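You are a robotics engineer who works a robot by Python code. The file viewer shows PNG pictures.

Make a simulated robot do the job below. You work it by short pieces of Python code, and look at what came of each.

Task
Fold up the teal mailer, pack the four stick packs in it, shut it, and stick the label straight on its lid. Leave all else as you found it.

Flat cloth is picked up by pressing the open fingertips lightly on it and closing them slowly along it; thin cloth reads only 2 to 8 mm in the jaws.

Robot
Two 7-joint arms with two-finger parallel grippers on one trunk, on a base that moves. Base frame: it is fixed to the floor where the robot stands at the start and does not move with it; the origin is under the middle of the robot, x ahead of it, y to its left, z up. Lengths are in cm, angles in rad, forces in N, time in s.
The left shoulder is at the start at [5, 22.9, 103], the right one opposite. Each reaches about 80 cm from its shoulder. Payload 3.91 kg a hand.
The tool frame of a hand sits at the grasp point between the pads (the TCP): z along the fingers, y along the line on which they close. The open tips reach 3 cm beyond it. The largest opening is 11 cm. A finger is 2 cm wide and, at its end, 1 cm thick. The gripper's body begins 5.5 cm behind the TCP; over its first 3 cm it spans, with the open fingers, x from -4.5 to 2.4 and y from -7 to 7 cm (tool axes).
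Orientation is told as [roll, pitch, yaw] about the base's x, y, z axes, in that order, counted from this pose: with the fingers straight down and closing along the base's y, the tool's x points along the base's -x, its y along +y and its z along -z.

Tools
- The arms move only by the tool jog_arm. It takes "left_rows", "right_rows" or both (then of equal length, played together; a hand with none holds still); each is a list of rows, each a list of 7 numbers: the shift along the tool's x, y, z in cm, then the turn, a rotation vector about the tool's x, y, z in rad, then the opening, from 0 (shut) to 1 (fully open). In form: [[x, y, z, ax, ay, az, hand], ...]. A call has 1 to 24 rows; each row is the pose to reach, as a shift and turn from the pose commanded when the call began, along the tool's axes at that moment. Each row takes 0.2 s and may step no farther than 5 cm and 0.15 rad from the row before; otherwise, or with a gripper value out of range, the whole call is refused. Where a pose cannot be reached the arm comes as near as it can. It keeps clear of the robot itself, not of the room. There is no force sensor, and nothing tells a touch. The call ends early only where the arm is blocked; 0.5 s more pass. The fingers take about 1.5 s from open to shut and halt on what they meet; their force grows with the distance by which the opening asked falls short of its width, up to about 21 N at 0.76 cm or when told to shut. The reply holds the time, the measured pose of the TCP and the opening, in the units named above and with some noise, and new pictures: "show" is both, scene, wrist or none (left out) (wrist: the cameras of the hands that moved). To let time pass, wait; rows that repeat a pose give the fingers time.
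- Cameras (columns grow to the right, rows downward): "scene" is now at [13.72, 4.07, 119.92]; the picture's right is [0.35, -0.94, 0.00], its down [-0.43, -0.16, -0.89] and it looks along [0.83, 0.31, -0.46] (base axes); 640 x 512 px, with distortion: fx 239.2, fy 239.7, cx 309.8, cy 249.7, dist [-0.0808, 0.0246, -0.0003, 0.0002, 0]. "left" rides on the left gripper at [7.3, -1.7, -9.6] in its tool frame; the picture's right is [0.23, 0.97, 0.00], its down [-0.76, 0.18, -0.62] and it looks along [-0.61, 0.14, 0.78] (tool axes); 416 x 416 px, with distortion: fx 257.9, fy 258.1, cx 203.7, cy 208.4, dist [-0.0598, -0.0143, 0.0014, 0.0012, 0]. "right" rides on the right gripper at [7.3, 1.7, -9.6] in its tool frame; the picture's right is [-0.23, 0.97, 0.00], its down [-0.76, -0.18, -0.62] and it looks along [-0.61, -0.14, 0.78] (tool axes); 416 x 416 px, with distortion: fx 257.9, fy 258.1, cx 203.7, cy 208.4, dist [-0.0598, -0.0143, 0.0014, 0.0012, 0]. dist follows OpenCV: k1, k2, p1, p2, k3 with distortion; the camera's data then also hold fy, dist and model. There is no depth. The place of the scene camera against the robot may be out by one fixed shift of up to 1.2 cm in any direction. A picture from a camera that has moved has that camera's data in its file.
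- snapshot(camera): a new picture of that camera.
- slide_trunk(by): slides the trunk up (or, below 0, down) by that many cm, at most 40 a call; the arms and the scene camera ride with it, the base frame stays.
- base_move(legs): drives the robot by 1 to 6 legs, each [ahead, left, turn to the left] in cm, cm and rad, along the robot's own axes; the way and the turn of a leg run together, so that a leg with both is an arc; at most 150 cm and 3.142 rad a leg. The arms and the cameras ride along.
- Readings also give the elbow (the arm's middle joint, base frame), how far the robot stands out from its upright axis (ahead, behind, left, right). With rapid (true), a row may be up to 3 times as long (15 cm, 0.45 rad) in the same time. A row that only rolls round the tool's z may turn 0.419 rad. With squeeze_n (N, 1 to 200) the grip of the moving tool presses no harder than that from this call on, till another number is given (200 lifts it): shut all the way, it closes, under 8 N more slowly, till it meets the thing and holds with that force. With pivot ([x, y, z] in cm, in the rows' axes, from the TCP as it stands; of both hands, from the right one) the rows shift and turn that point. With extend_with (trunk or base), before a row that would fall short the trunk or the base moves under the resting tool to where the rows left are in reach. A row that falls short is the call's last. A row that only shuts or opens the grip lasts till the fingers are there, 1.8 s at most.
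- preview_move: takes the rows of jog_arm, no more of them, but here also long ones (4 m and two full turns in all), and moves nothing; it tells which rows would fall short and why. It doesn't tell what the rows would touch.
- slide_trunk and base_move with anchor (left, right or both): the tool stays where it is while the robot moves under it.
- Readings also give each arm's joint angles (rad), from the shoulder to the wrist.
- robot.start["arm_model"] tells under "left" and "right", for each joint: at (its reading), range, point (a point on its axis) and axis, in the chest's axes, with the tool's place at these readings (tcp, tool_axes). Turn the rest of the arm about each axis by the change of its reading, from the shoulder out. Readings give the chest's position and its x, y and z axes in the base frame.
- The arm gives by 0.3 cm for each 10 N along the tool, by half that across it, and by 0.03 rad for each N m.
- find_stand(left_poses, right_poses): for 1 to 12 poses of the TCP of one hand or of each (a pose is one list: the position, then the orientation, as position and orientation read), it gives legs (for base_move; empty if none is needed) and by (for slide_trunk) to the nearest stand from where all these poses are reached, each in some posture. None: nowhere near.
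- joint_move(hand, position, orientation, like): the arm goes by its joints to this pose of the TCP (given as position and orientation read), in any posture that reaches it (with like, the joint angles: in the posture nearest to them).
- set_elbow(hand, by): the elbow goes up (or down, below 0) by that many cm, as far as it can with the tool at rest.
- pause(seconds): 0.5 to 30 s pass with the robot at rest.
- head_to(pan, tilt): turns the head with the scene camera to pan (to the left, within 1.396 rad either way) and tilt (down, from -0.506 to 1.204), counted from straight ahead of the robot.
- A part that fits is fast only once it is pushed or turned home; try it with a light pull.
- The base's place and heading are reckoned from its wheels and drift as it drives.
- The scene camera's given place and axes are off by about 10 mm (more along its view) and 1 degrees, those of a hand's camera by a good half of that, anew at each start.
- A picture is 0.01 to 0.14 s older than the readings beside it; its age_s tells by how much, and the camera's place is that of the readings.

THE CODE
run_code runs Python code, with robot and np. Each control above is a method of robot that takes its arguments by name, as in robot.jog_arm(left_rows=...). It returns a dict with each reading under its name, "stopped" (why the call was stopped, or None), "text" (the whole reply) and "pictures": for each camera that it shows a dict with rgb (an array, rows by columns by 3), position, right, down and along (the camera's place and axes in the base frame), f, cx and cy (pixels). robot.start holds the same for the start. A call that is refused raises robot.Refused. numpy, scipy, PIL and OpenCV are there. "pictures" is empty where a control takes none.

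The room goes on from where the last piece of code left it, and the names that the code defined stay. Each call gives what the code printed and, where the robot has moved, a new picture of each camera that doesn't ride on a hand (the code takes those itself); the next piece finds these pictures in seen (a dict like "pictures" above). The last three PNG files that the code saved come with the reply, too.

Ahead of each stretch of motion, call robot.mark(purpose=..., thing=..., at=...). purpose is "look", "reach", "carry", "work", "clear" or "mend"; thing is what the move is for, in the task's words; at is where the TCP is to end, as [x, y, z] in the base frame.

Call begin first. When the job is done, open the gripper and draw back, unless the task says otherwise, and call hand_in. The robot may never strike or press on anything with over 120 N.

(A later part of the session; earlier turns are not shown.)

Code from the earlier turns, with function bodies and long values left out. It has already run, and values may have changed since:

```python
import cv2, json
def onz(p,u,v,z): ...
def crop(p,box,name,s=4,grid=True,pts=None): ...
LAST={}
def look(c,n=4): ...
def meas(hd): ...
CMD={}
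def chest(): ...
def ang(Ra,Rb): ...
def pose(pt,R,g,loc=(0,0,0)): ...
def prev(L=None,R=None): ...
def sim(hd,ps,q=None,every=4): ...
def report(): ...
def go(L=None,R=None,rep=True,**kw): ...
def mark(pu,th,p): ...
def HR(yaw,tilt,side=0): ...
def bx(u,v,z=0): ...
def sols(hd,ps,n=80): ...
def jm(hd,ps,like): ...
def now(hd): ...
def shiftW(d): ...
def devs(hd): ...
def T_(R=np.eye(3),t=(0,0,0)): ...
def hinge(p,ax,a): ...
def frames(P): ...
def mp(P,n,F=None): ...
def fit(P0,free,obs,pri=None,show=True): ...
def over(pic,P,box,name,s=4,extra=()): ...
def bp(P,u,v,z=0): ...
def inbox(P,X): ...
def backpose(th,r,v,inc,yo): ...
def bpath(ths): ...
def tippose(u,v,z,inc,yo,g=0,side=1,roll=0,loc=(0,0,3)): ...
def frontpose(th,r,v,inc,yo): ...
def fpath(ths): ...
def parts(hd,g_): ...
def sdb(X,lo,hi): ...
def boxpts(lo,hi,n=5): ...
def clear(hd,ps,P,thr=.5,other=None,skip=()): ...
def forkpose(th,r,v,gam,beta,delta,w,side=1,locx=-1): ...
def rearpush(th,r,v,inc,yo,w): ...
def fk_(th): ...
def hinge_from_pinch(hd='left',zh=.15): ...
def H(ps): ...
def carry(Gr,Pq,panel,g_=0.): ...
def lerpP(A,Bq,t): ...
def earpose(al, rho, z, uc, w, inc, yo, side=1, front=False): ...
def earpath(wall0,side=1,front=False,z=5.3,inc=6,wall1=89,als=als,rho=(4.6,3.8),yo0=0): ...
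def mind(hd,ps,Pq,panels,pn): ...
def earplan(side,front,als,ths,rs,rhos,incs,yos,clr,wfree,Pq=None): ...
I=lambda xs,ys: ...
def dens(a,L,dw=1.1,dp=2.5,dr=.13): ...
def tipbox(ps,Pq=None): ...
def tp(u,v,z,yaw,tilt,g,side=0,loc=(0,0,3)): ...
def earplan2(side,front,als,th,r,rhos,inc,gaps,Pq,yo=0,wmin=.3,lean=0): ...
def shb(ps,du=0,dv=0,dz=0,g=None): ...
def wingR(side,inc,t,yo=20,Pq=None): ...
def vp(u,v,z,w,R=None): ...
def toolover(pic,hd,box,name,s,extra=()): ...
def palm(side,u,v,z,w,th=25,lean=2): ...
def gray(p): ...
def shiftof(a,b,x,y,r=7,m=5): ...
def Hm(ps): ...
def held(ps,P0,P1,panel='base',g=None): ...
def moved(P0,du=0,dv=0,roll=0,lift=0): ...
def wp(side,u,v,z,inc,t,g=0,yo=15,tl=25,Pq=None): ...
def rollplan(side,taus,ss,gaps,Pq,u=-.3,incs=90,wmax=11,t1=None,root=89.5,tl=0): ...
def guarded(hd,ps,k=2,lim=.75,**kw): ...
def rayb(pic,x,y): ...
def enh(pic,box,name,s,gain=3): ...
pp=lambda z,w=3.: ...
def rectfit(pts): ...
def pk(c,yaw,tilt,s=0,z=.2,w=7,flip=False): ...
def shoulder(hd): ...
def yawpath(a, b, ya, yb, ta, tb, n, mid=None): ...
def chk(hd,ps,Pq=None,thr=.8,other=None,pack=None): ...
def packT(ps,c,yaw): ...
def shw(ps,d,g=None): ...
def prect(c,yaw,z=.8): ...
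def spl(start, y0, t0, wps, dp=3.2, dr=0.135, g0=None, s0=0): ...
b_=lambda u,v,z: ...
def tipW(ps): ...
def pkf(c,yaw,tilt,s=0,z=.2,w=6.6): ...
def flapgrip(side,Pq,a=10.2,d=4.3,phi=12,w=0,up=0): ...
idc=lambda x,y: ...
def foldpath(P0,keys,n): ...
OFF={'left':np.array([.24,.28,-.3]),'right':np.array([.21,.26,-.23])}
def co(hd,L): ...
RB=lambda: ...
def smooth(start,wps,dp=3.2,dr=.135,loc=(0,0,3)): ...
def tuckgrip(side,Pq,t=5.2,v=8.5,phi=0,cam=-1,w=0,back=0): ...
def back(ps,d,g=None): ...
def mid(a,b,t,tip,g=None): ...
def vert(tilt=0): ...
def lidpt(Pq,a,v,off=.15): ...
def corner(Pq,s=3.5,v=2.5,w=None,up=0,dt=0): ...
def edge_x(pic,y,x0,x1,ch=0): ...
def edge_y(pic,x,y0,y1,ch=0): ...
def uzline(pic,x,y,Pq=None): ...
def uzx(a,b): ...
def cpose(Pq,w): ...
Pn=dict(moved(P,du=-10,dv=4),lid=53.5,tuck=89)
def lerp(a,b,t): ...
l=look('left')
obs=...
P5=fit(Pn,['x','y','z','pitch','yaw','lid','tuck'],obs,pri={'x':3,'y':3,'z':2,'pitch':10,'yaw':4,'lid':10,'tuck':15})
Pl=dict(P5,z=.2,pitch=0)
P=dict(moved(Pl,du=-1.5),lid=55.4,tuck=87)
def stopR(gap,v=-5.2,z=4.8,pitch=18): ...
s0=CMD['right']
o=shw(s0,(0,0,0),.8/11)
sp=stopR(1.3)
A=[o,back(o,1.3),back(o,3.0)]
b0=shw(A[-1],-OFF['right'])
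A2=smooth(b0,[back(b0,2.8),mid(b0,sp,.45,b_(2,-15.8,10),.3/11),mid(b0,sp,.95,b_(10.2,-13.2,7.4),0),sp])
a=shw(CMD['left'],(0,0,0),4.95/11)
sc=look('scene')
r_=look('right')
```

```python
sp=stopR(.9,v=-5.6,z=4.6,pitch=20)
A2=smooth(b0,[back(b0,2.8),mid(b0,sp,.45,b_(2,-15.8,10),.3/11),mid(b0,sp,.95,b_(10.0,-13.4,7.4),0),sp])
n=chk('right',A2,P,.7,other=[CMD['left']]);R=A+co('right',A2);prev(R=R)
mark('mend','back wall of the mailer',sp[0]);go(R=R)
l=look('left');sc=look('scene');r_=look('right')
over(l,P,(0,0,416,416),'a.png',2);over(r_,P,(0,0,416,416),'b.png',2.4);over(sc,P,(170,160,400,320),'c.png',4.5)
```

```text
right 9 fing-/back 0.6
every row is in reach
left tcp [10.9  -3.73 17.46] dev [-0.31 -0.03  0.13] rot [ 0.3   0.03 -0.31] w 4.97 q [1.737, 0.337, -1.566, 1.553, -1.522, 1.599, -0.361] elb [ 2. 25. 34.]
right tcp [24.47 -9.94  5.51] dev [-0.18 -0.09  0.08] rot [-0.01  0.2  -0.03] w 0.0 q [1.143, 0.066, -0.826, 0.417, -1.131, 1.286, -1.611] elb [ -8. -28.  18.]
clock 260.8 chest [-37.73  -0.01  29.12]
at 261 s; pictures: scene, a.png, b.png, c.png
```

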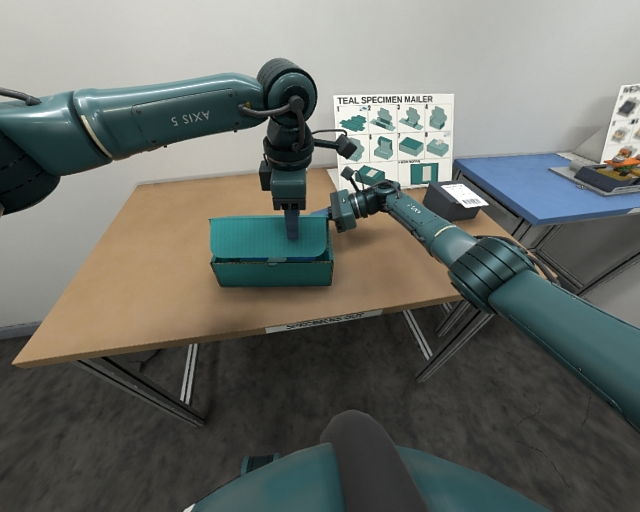

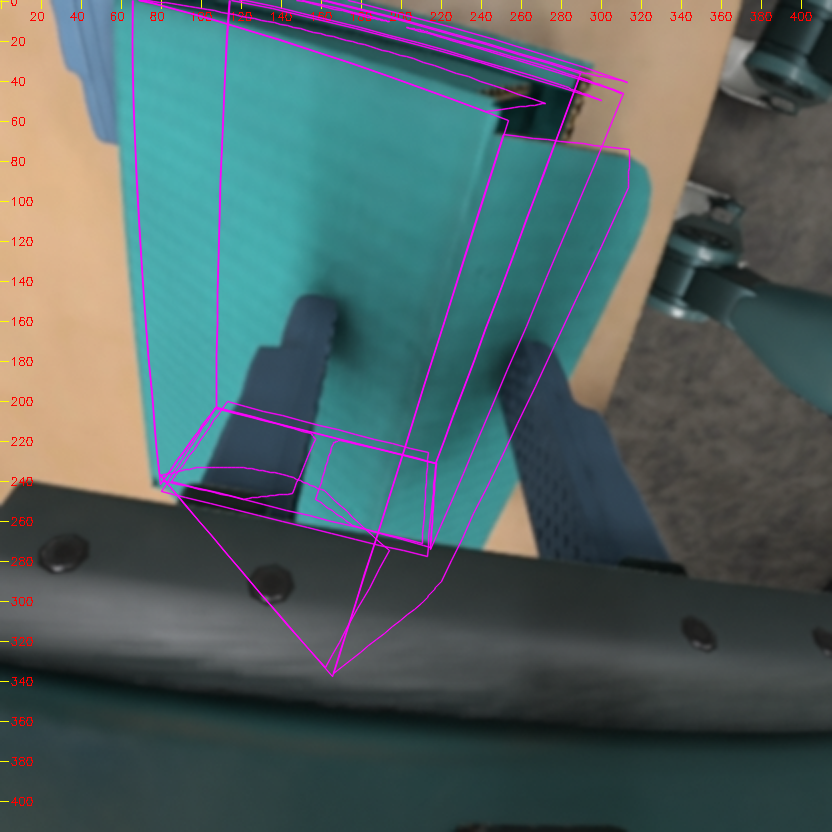

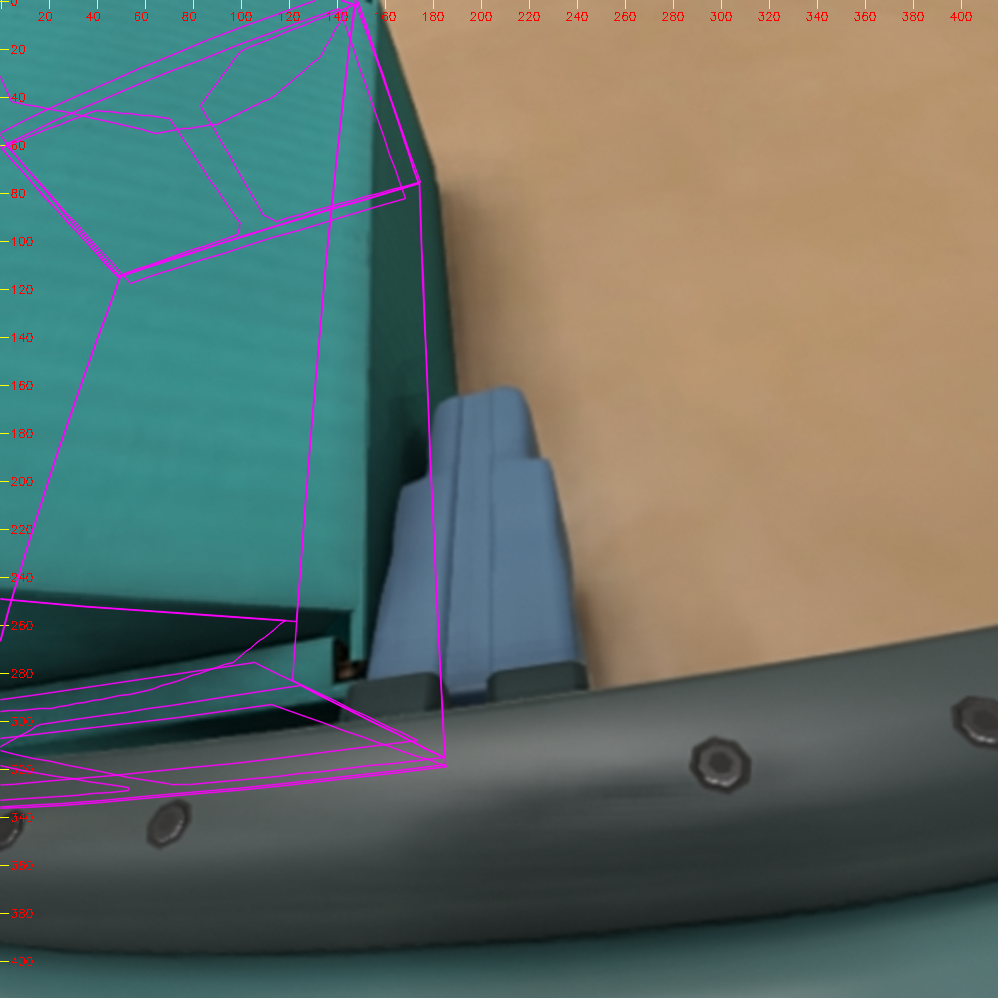

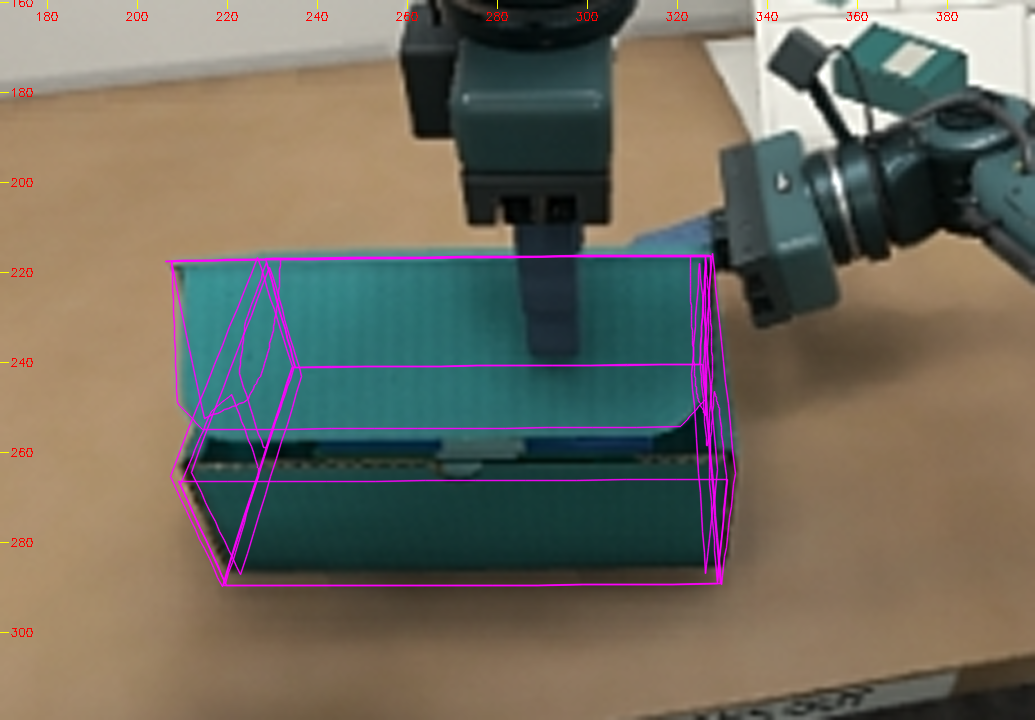

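```python
crop(sc,(200,200,345,300),'a.png',7.5)
obs=[(sc,idc,{'lcL':(208,218.2),'lcR':(328.5,217),'fwL':(211.5,262.7),'fwR':(331,261.7),'cfL':(220.5,286.3),'cfR':(329.5,285.7),'tkM':(268,257.5)}),(r_,idc,{'bwR':(149,277),'cbL':(182,75)}),(l,idc,{'lcR':(249,54),'trR':(247,67),'bwL':(77,241),'fwR':(293,38)})]
P6=fit(P,['x','y','yaw','lid','tuck'],obs,pri={'x':3,'y':3,'yaw':4,'lid':10,'tuck':15})
m=meas('left');wl=LAST['left_gripper_width']
def edges(ps,w,Pq): return [inbox(Pq,ps[0]+ps[1]@[0,s*w/2,3]).round(2) for s in(1,-1)]
print(edges(m,wl,P6),inbox(P6,lidpt(P6,14.75,0,0)),inbox(P6,mp(P6,'tkM')),inbox(P6,tipW(meas('right')+(0,))))
for y in (120,150,230,260):
    x=edge_x(l,y,235 if y>200 else 290,275 if y>200 else 335);print(y,x,uzx(uzline(l,x,y,P6),uzline(sc,290,edge_y(sc,300,253,261,1),P6))[0])
print([uzx(uzline(l,x,y,P6),uzline(sc,290,217.4,P6))[0] for x,y in((240,80),(214,165))])
```

```text
{'x': '16.64±0.08', 'y': '0.02±0.05', 'yaw': '-9.71±0.28', 'lid': '59.85±0.65', 'tuck': '83.04±7.34'}
res [-0.9  2.9 -0.5  2.7 -1.   0.6 -0.3  0.7 -0.4  0.1 -0.3  0.   0.  -0.2 -0.5  0.  -0.1 -0.7 -0.5 -1.2 -2.2 -2.6 -2.2 -0.4  2.2  2. ]
[array([-7.16, -4.65, 14.  ]), array([-2.22, -4.64, 14.56])] [-4.56 -0.   15.39] [-8.8  -0.   10.07] [ 9.4  -5.68  4.28]
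120 332.30174927113706 [-10.47  -8.82  11.91]
150 321.9697802197802 [-10.68  -7.09  12.13]
230 257.2701149425287 [-9.68  0.87 11.09]
260 264.5902934537246 [-10.9    2.68  12.35]
[array([ -4.62, -10.14,  16.01]), array([-4.59, -6.33, 15.99])]
at 261 s; pictures: a.png
```

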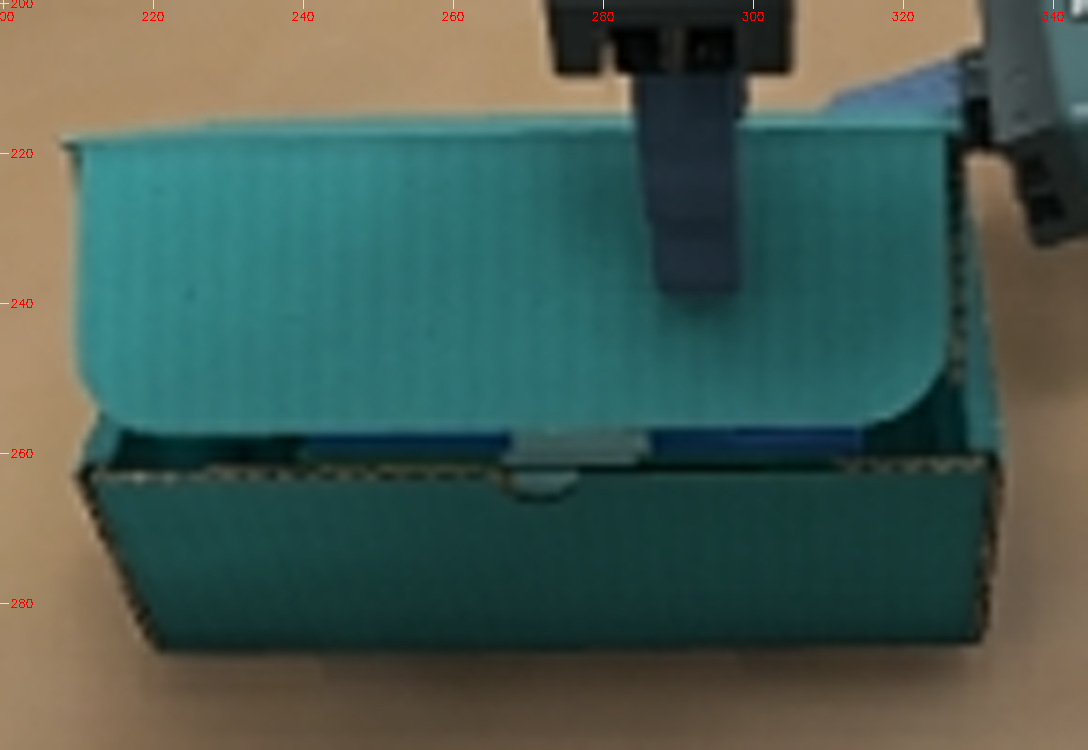

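```python
print([uzx(uzline(l,x,y,P6),uzline(sc,290,257,P6))[0] for x,y in((edge_x(l,150,295,315),150),(edge_x(l,262,238,252),262))])
P=dict(P6,lid=58.7,tuck=80);PF=dict(P)
m=meas('left');OFF['left']=CMD['left'][0]-m[0];Rrel=m[1].T@CMD['left'][1]
vL=-4.65
def two(F,Rr,wc=None):  # front and rear fingertip edges, (u,z) in the box frame
    F=np.array(F);Rr=np.array(Rr);d=Rr-F;w=np.linalg.norm(d);c=(F+Rr)/2
    return shw(pose(b_(c[0],vL,c[1]),vert(np.degrees(np.arctan2(d[1],d[0]))),(w if wc is None else wc)/11,(0,0,3)),OFF['left'])
a=two((-7.16,14.0),(-2.22,14.56));print(a[0]-CMD['left'][0],np.degrees(ang(a[1],CMD['left'][1])))
L=[two((-6.75,13.55),(-1.95,14.75),4.95),two((-6.2,13.1),(-1.85,14.75),4.6),two((-5.7,12.8),(-1.8,14.7),4.6),two((-5.25,12.6),(-1.65,14.6),4.12)]
print([(round(np.degrees(ang(a[1],b[1])),1)) for a,b in zip([CMD['left']]+L,L)],[np.linalg.norm(np.subtract(*x)).round(2) for x in[((-6.75,13.55),(-1.95,14.75)),((-6.2,13.1),(-1.85,14.75)),((-5.7,12.8),(-1.8,14.7)),((-5.25,12.6),(-1.65,14.6))]])
Pc=dict(P,tuck=109)
for a in L: print(clear('left',a,Pc,.5,other=CMD['right'],skip=('lid','tuck')))
```

```text
[array([-9.99, -6.5 , 11.33]), array([-10.04,   4.43,  11.38])]
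[ 0.    0.01 -0.2 ] 0.4106512006060205
[np.float64(7.5), np.float64(6.7), np.float64(5.2), np.float64(3.1)] [np.float64(4.95), np.float64(4.65), np.float64(4.34), np.float64(4.12)]
at 261 s; pictures: none, as the robot has not moved
```

```python
def two(F,Rr,wc=None):
    F=np.array(F);Rr=np.array(Rr);d=Rr-F;w=np.linalg.norm(d);c=(F+Rr)/2
    return shw(pose(b_(c[0],vL,c[1]+.2),vert(np.degrees(np.arctan2(d[1],d[0]))),(w if wc is None else wc)/11,(0,0,3)),OFF['left'])
L=[two((-6.75,13.6),(-1.95,14.8),4.95),two((-6.2,13.2),(-1.85,14.85),4.64),two((-5.7,12.9),(-1.8,14.8),4.33),two((-5.25,12.75),(-1.75,14.7),4.02)]
mark('work','tuck flap of the mailer',L[-1][0]);go(L=L)
l=look('left');sc=look('scene');r_=look('right')
over(l,Pc,(0,0,416,416),'a.png',2);over(sc,Pc,(170,160,400,320),'c.png',4.5);crop(sc,(200,200,345,300),'b.png',7.5)
```

```text
left tcp [10.88 -3.91 16.57] dev [-0.39 -0.21  0.15] rot [ 0.45  0.23 -0.42] w 4.08 q [1.787, 0.407, -1.674, 1.862, -1.885, 1.442, -0.099] elb [ 1. 27. 35.]
right tcp [ 24.47 -10.04   5.49] dev [-0.18 -0.19  0.06] rot [ 0.02  0.34 -0.06] w 0.0 q [1.145, 0.073, -0.826, 0.429, -1.131, 1.29, -1.6] elb [ -8. -29.  18.]
clock 262.3 chest [-37.77   0.01  28.94]
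at 262 s; pictures: scene, a.png, c.png, b.png
```

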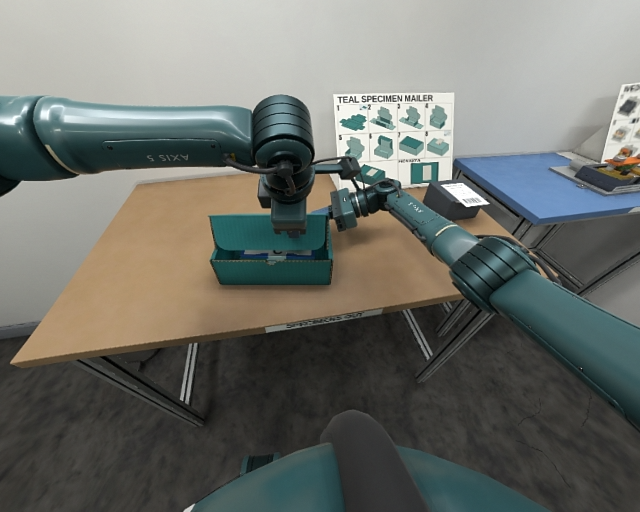

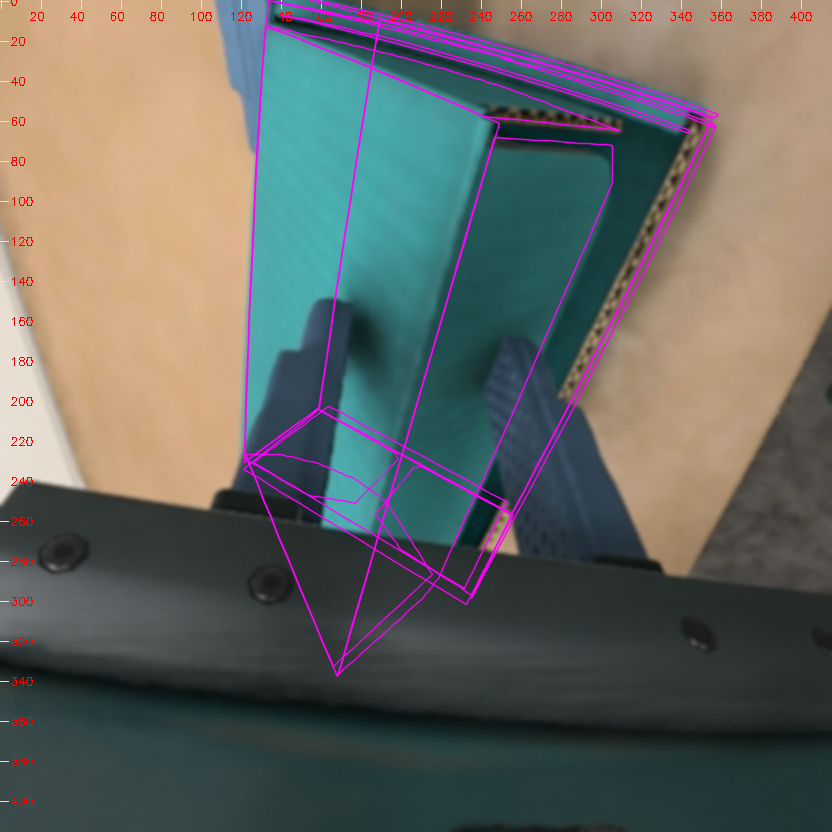

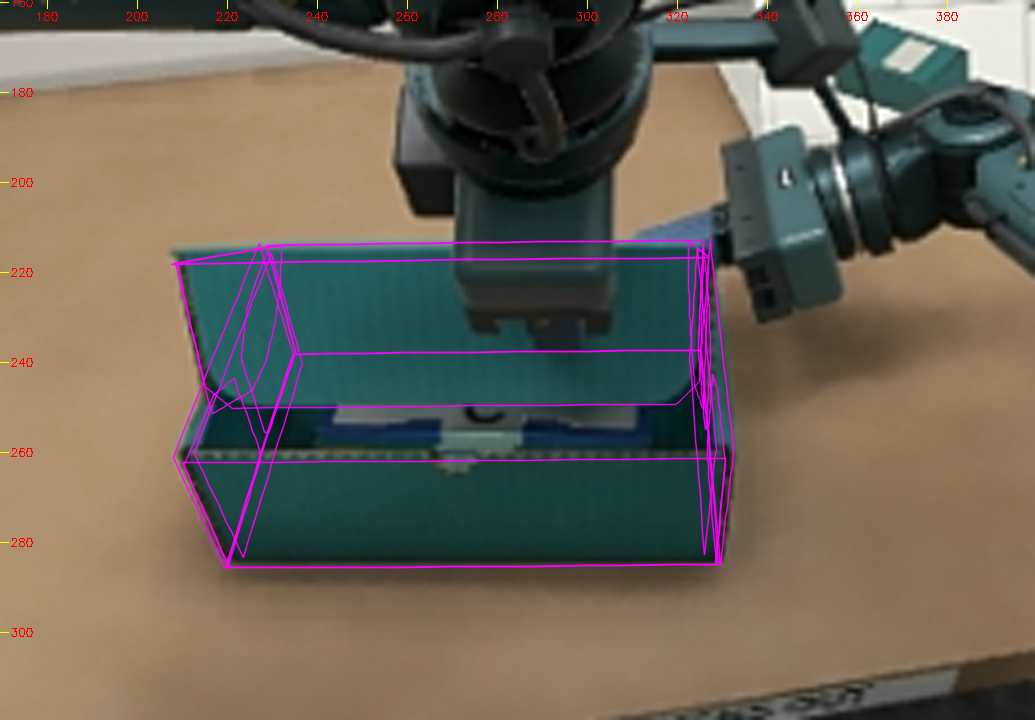

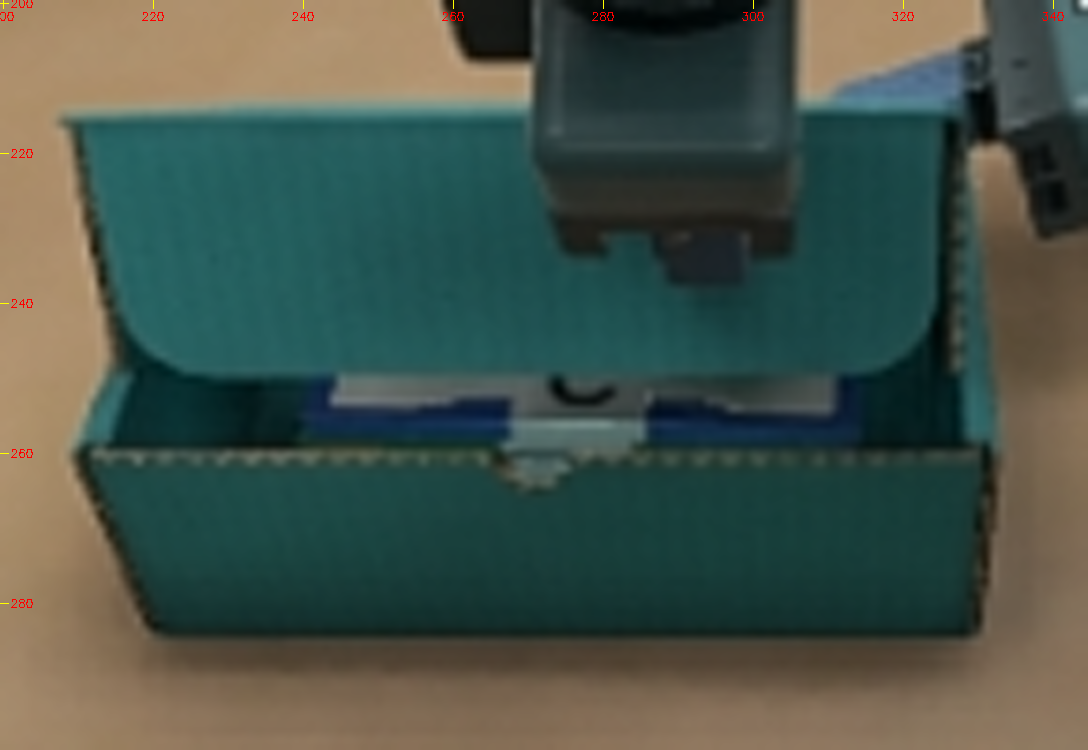

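```python
P=dict(moved(P,du=.2),lid=57,tuck=108);PF=dict(P)
s0=CMD['left'];PS=[dict(P,lid=57+d) for d in (2.5,6,9.5,12.5,14.5)]
L=[held(s0,P,p,'lid') for p in PS]
for a,p in zip(L,PS): print(clear('left',shw(a,-OFF['left']),p,.8,other=CMD['right'],skip=('lid','tuck')))
sim('left',L)
mark('work','lid of the mailer',L[-1][0]);go(L=L);Pc=PS[-1]
l=look('left');sc=look('scene')
over(l,Pc,(0,0,416,416),'a.png',2);crop(sc,(200,200,345,300),'b.png',7.5)
```

```text
0 err 0.000 [ 1.78  0.42 -1.7   1.9  -1.96  1.42 -0.05] elb [ 1. 28. 35.] wr [ 1. -2. 32.]
4 err 0.000 [ 1.73  0.42 -1.81  2.07 -2.29  1.44  0.19] elb [ 1. 28. 33.] wr [-3. -1. 27.]
left tcp [ 9.27 -3.53 13.08] dev [-0.3  -0.12  0.16] rot [ 0.1   0.24 -0.53] w 4.07 q [1.737, 0.414, -1.801, 2.075, -2.276, 1.45, 0.182] elb [ 1. 28. 33.]
right tcp [ 24.48 -10.     5.51] dev [-0.18 -0.15  0.08] rot [ 0.06  0.25 -0.04] w 0.0 q [1.143, 0.073, -0.826, 0.435, -1.131, 1.286, -1.599] elb [ -8. -29.  18.]
clock 263.6 chest [-37.78   0.01  28.94]
at 264 s; pictures: scene, a.png, b.png
```

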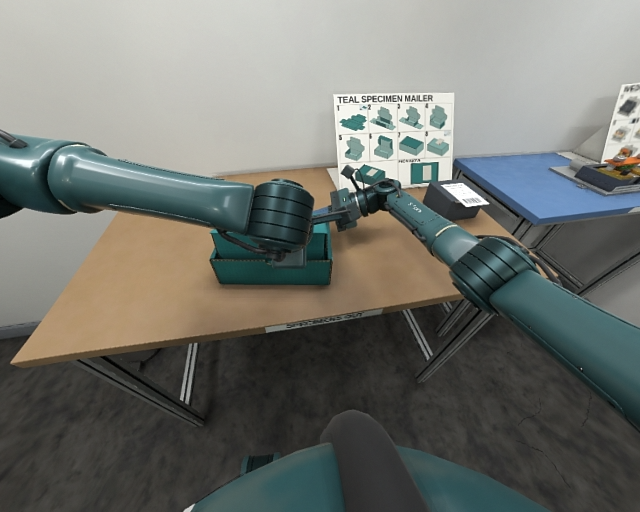

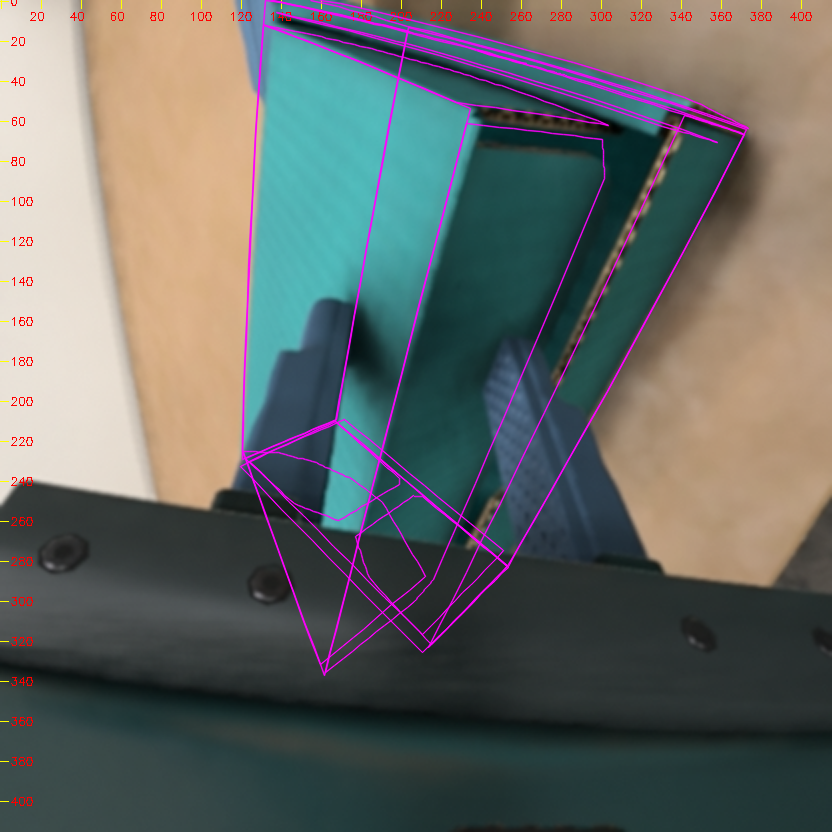

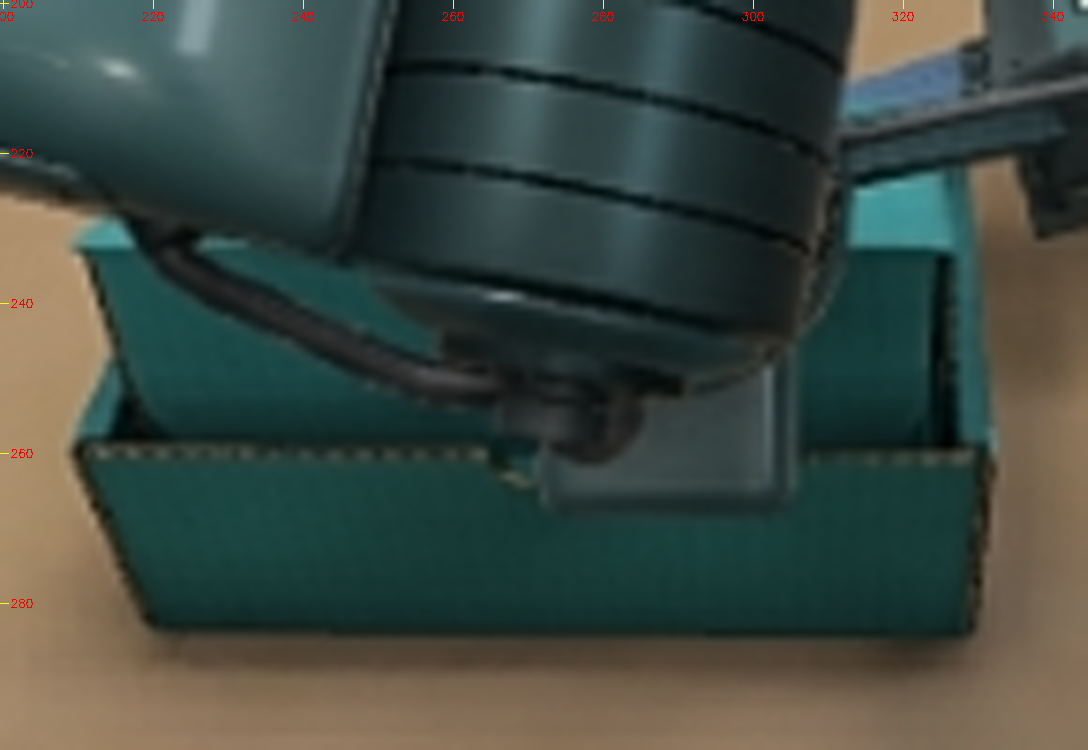

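```python
P=dict(Pc,yaw=Pc['yaw']-1.2);PF=dict(P)
m=meas('left');E=edges(m,LAST['left_gripper_width'],P);print(E);OFF['left']=CMD['left'][0]-m[0];vL=E[0][1]
H_=inbox(P,lidpt(P,0,0,0))[[0,2]];R0=np.array(E[1])[[0,2]]-H_;print(H_,R0,np.degrees(np.arctan2(R0[1],-R0[0])))
def rpose(de,tilt,w):
    t=np.radians(de);R_=H_+np.array([R0[0]*np.cos(t)-R0[1]*np.sin(t),R0[0]*np.sin(t)+R0[1]*np.cos(t)]);F=R_-w*np.array([np.cos(np.radians(tilt)),np.sin(np.radians(tilt))])
    print(R_.round(2),F.round(2));return two(F,R_)
seq=[(0,36,4.07),(0,28,4.9),(1,20,5.9),(5,13,6.5),(10,9,6.5),(14,7,6.5),(17,6,6.5)]
L=[rpose(*s) for s in seq]
for a,s in zip(L,seq): print(clear('left',shw(a,-OFF['left']),dict(P,lid=P['lid']+s[0],tuck=95),.8,other=CMD['right'],skip=('lid',)))
print(np.degrees(ang(CMD['left'][1],L[0][1])))
```

```text
[array([-6.19, -4.87,  9.3 ]), array([-3.23, -4.84, 12.1 ])]
[8.   7.65] [-11.23   4.45] 21.62755830142136
[-3.23 12.1 ] [-6.52  9.71]
[-3.23 12.1 ] [-7.56  9.8 ]
[-3.31 11.9 ] [-8.85  9.89]
[-3.58 11.1 ] [-9.91  9.64]
[-3.83 10.08] [-10.25   9.07]
[-3.97  9.25] [-10.43   8.46]
[-4.04  8.62] [-10.51   7.94]
tip+/tuck -0.2
tip+/tuck 0.7





7.717775994310538
at 264 s; pictures: none, as the robot has not moved
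```

```python
mark('work','lid of the mailer',rpose(21,6,6.5)[0]);ok=go(L=L)
l=look('left');sc=look('scene');r_=look('right')
crop(l,(0,0,416,300),'a.png',2.5);crop(sc,(200,200,345,300),'b.png',7.5);crop(r_,(0,0,300,340),'c.png',2.8)
```

```text
[-4.08  7.78] [-10.54   7.1 ]
left tcp [ 8.61 -3.34 11.39] dev [-0.15 -0.11  0.08] rot [ 0.17 -0.05  0.04] w 6.54 q [1.672, 0.375, -1.651, 1.686, -1.585, 1.489, -0.291] elb [ 2. 27. 32.]
right tcp [ 24.53 -10.03   5.46] dev [-0.12 -0.18  0.03] rot [-0.11  0.28  0.01] w 0.0 q [1.14, 0.075, -0.826, 0.438, -1.131, 1.285, -1.597] elb [ -8. -29.  18.]
clock 265.5 chest [-37.77   0.02  28.94]
at 266 s; pictures: scene, a.png, b.png, c.png
```

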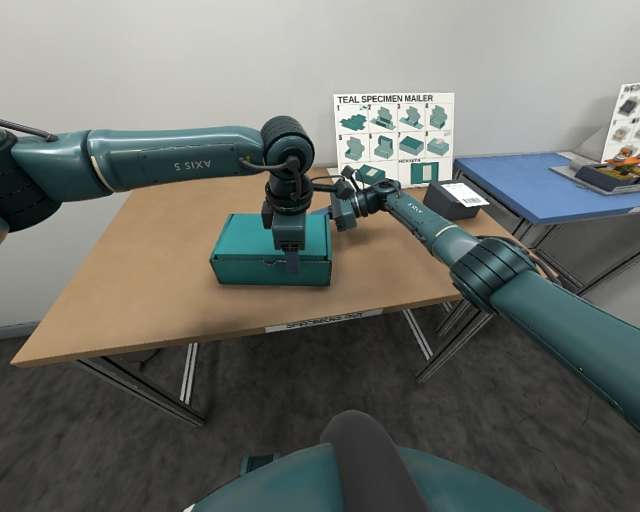

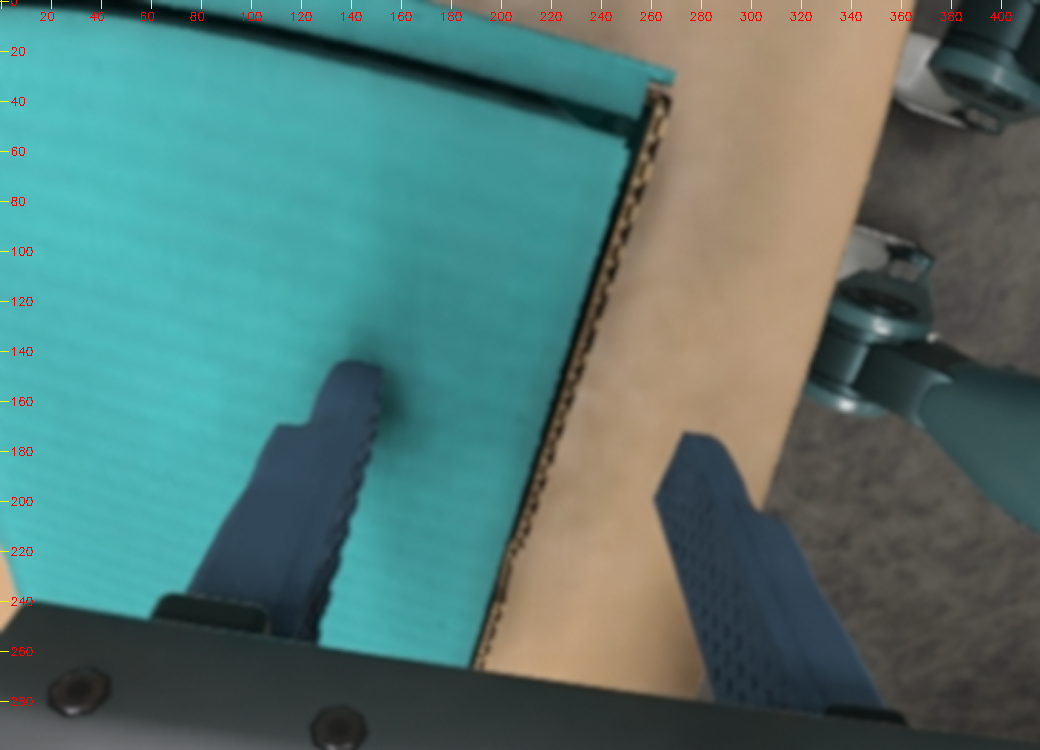

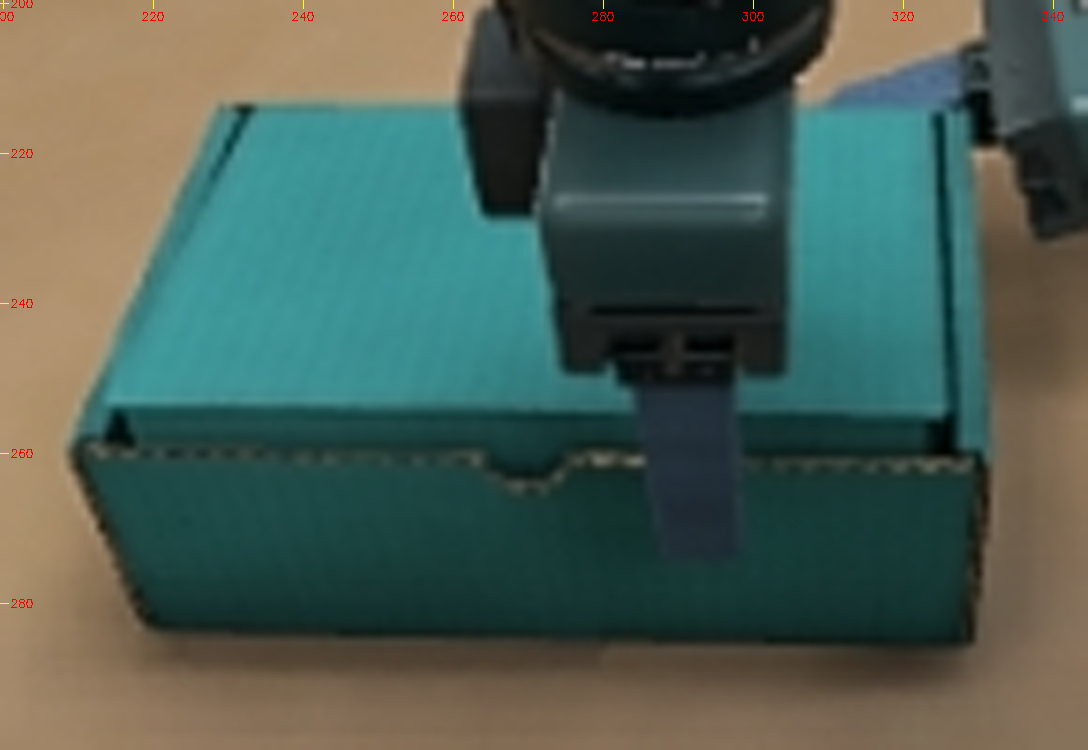

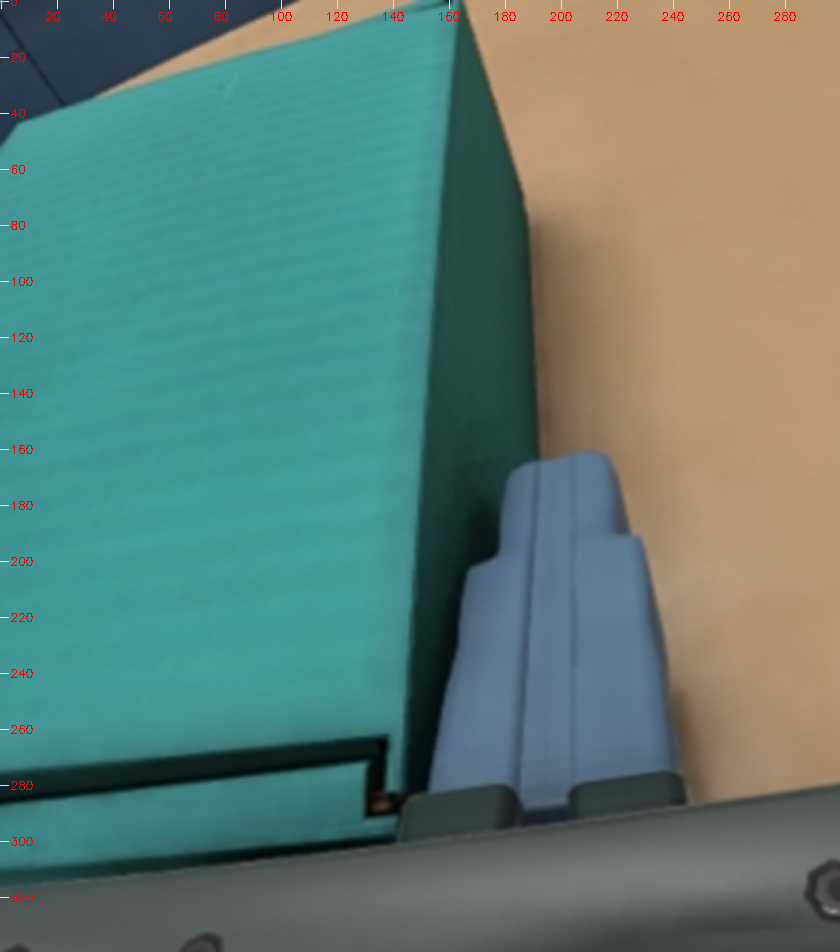

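```python
s0=CMD['left']
L=[shb(s0,-.03,0,-.4),shb(s0,-.04,0,-.75),shb(s0,-.04,0,-1.0)]
go(L=L)
l=look('left');sc=look('scene')
crop(l,(0,0,416,300),'a.png',2.5);crop(sc,(200,200,345,300),'b.png',7.5);print(edges(meas('left'),6.5,P))
```

```text
left tcp [ 8.5  -3.34 10.52] dev [-0.22 -0.11  0.21] rot [-0.06 -0.3  -0.13] w 6.54 q [1.656, 0.377, -1.662, 1.693, -1.604, 1.471, -0.286] elb [ 1. 27. 32.]
right tcp [ 24.54 -10.04   5.46] dev [-0.11 -0.19  0.03] rot [-0.11  0.28 -0.1 ] w 0.0 q [1.14, 0.075, -0.826, 0.438, -1.131, 1.285, -1.597] elb [ -8. -29.  18.]
clock 266.5 chest [-37.76  -0.01  28.94]
[array([-10.46,  -4.84,   6.98]), array([-4.  , -4.85,  7.69])]
at 267 s; pictures: scene, a.png, b.png
```

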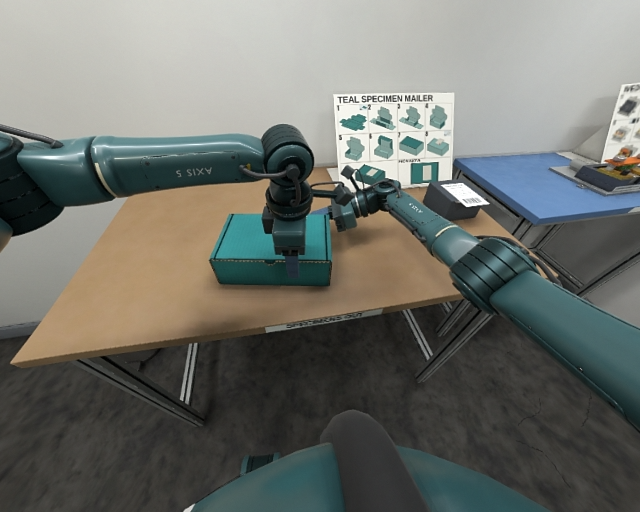

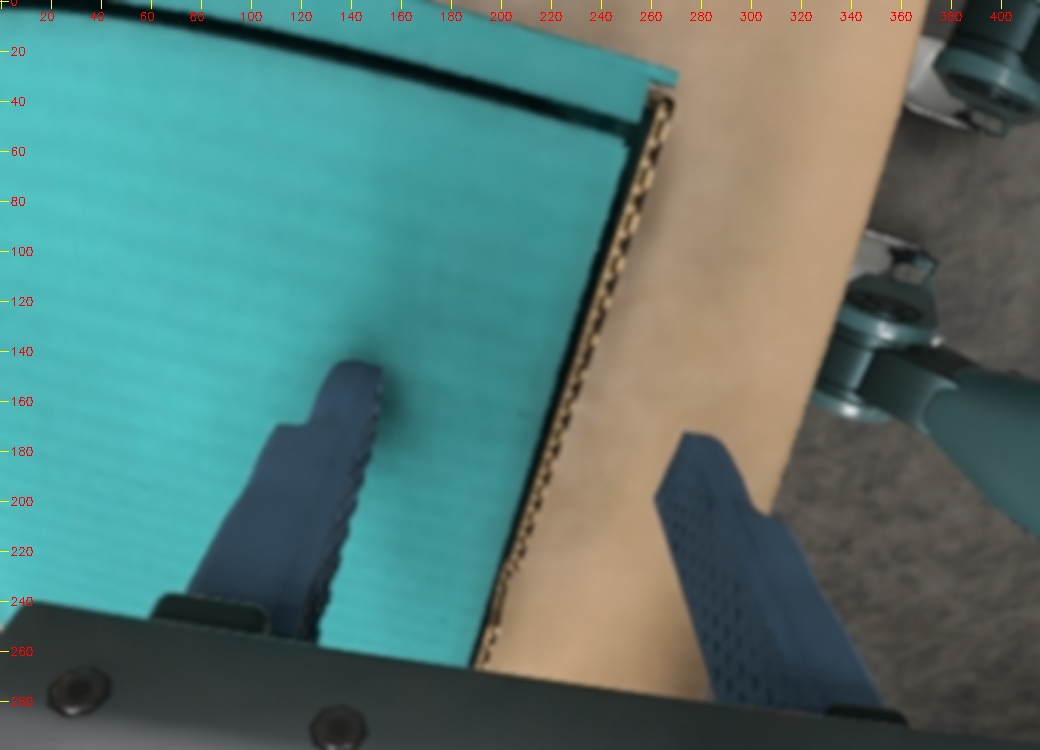

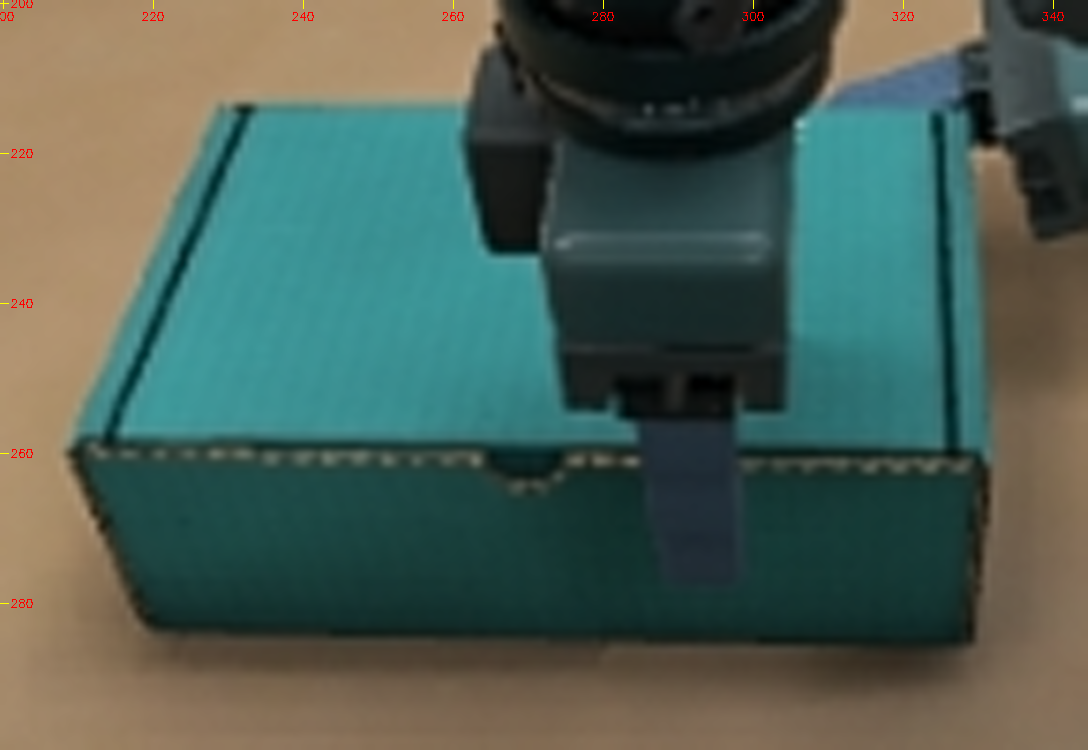

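```python
report()
sc=look('scene',8)
crop(sc,(410,170,500,230),'a.png',12);crop(sc,(330,85,465,200),'b.png',8)
print({k:(np.round(v[0],2),round(v[2]*11,2)) for k,v in CMD.items()})
```

```text
left tcp [ 8.5  -3.34 10.52] dev [-0.22 -0.11  0.21] rot [-0.06 -0.3  -0.13] w 6.54 q [1.656, 0.377, -1.662, 1.693, -1.604, 1.471, -0.286] elb [ 1. 27. 32.]
right tcp [ 24.54 -10.04   5.46] dev [-0.11 -0.19  0.03] rot [-0.11  0.28 -0.1 ] w 0.0 q [1.14, 0.075, -0.826, 0.438, -1.131, 1.285, -1.597] elb [ -8. -29.  18.]
clock 266.5 chest [-37.76  -0.01  28.94]
{'left': (array([ 8.72, -3.23, 10.31]), np.float64(6.5)), 'right': (array([24.65, -9.85,  5.43]), 0.0)}
at 267 s; pictures: a.png, b.png
```

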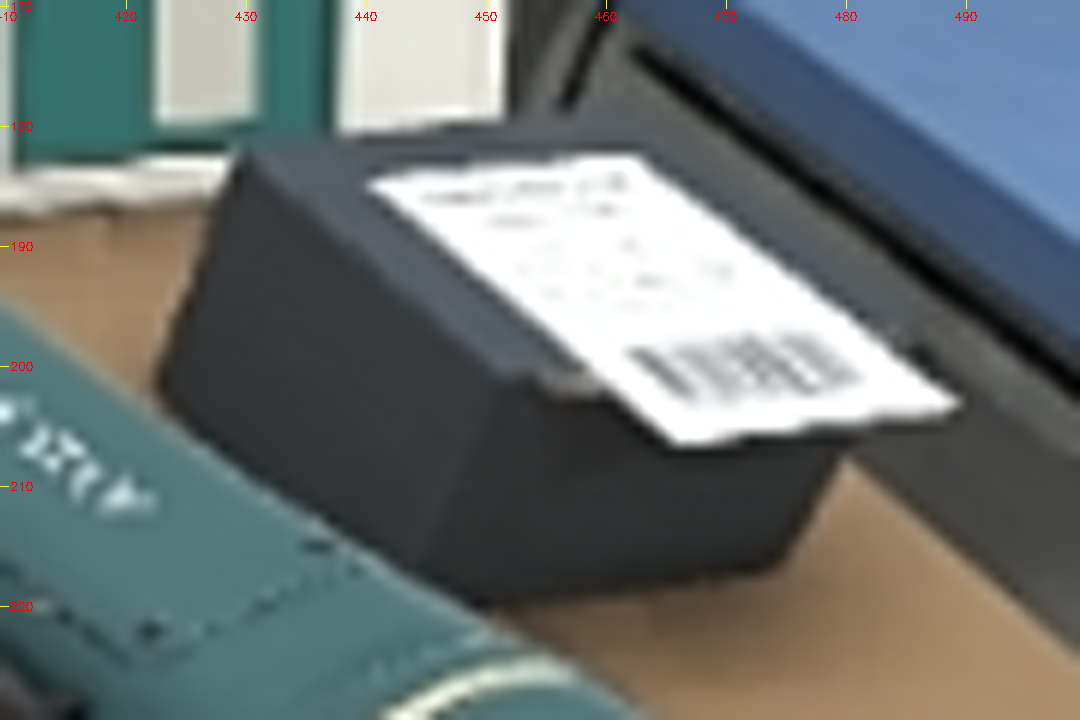

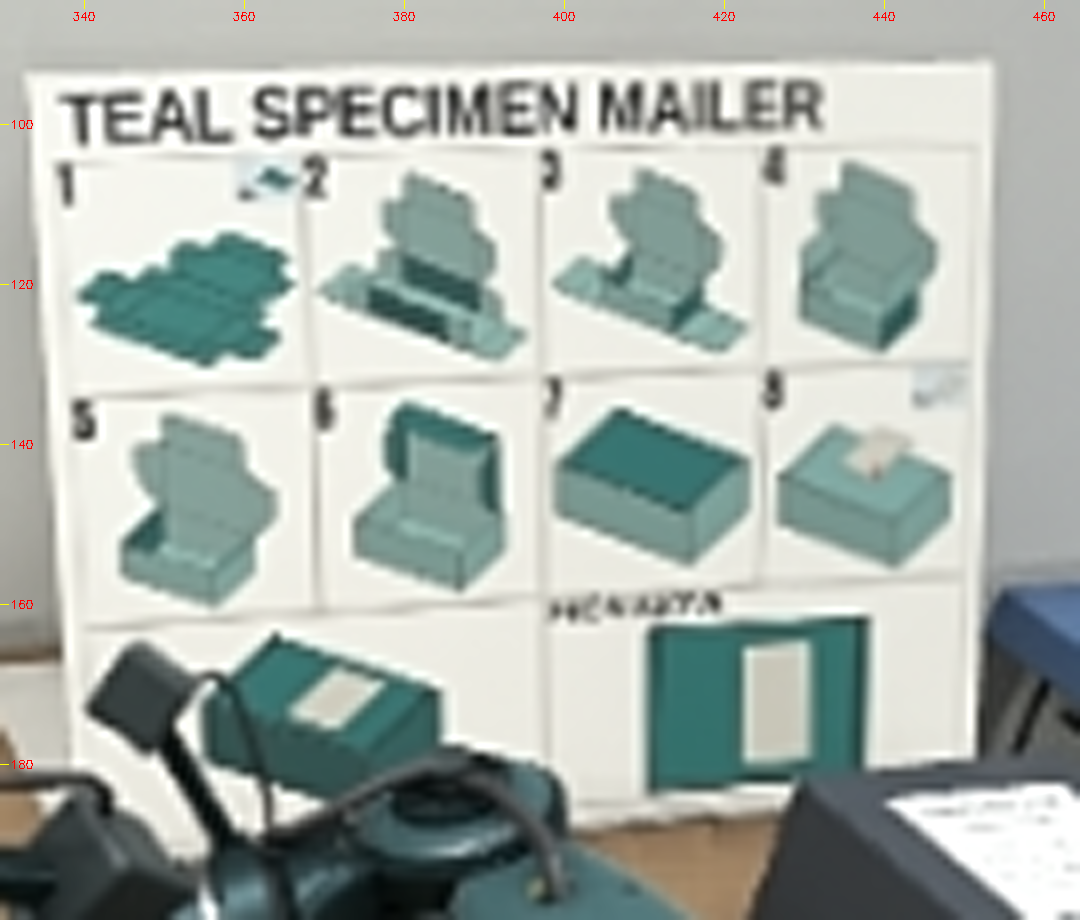

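```python
for nm,b,t in(('BL',(422.7,201.5),(429.7,182)),('FR',(474.3,217),(487,199.3))):
    pb=onz(sc,*b,-.1);zs=np.arange(4,12,.1);d=[np.linalg.norm((onz(sc,*t,z)-pb)[:2]) for z in zs];print(nm,pb.round(2),zs[np.argmin(d)].round(1),round(min(d),2))
for z in (7.5,8,8.5):
    C_=[onz(sc,x,y,z) for x,y in[(440,184.7),(462.5,182.5),(489.7,203),(466,206.7)]];print(z,np.round(C_,1)[:,:2].tolist(),rectfit(C_),[onz(sc,x,y,z)[:2].round(1) for x,y in[(429.7,182),(451.5,201),(487,199.3)]])
src=np.float32([[332.7,93.3],[453.7,92],[451.5,184.5],[339.7,194.5]])
Hh=cv2.getPerspectiveTransform(src,np.float32([[0,0],[1100,0],[1100,850],[0,850]]))
from PIL import Image
Image.fromarray(cv2.warpPerspective(np.asarray(sc['rgb'],np.uint8),Hh,(1100,850),flags=cv2.INTER_LANCZOS4)).save('a.png')
```

```text
BL [ 34.14 -48.3   -0.1 ] 6.9 0.07
FR [ 23.7 -60.   -0.1] 6.4 0.62
7.5 [[31.2, -49.7], [31.4, -57.6], [20.0, -58.0], [19.5, -50.0]] (array([ 25.52, -53.83,   7.5 ]), np.float64(1.9), np.float64(11.48), np.float64(7.94)) [array([ 33.1, -47.4]), array([ 22.6, -47.8]), array([ 21.8, -58.6])]
8 [[30.4, -49.0], [30.5, -56.8], [19.4, -57.1], [18.9, -49.3]] (array([ 24.8 , -53.05,   8.  ]), np.float64(1.9), np.float64(11.31), np.float64(7.82)) [array([ 32.3, -46.7]), array([ 21.9, -47.1]), array([ 21.1, -57.7])]
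8.5 [[29.6, -48.2], [29.7, -55.9], [18.8, -56.3], [18.3, -48.6]] (array([ 24.08, -52.28,   8.5 ]), np.float64(1.9), np.float64(11.14), np.float64(7.71)) [array([ 31.5, -46.1]), array([ 21.3, -46.4]), array([ 20.5, -56.9])]
at 267 s; pictures: a.png
```

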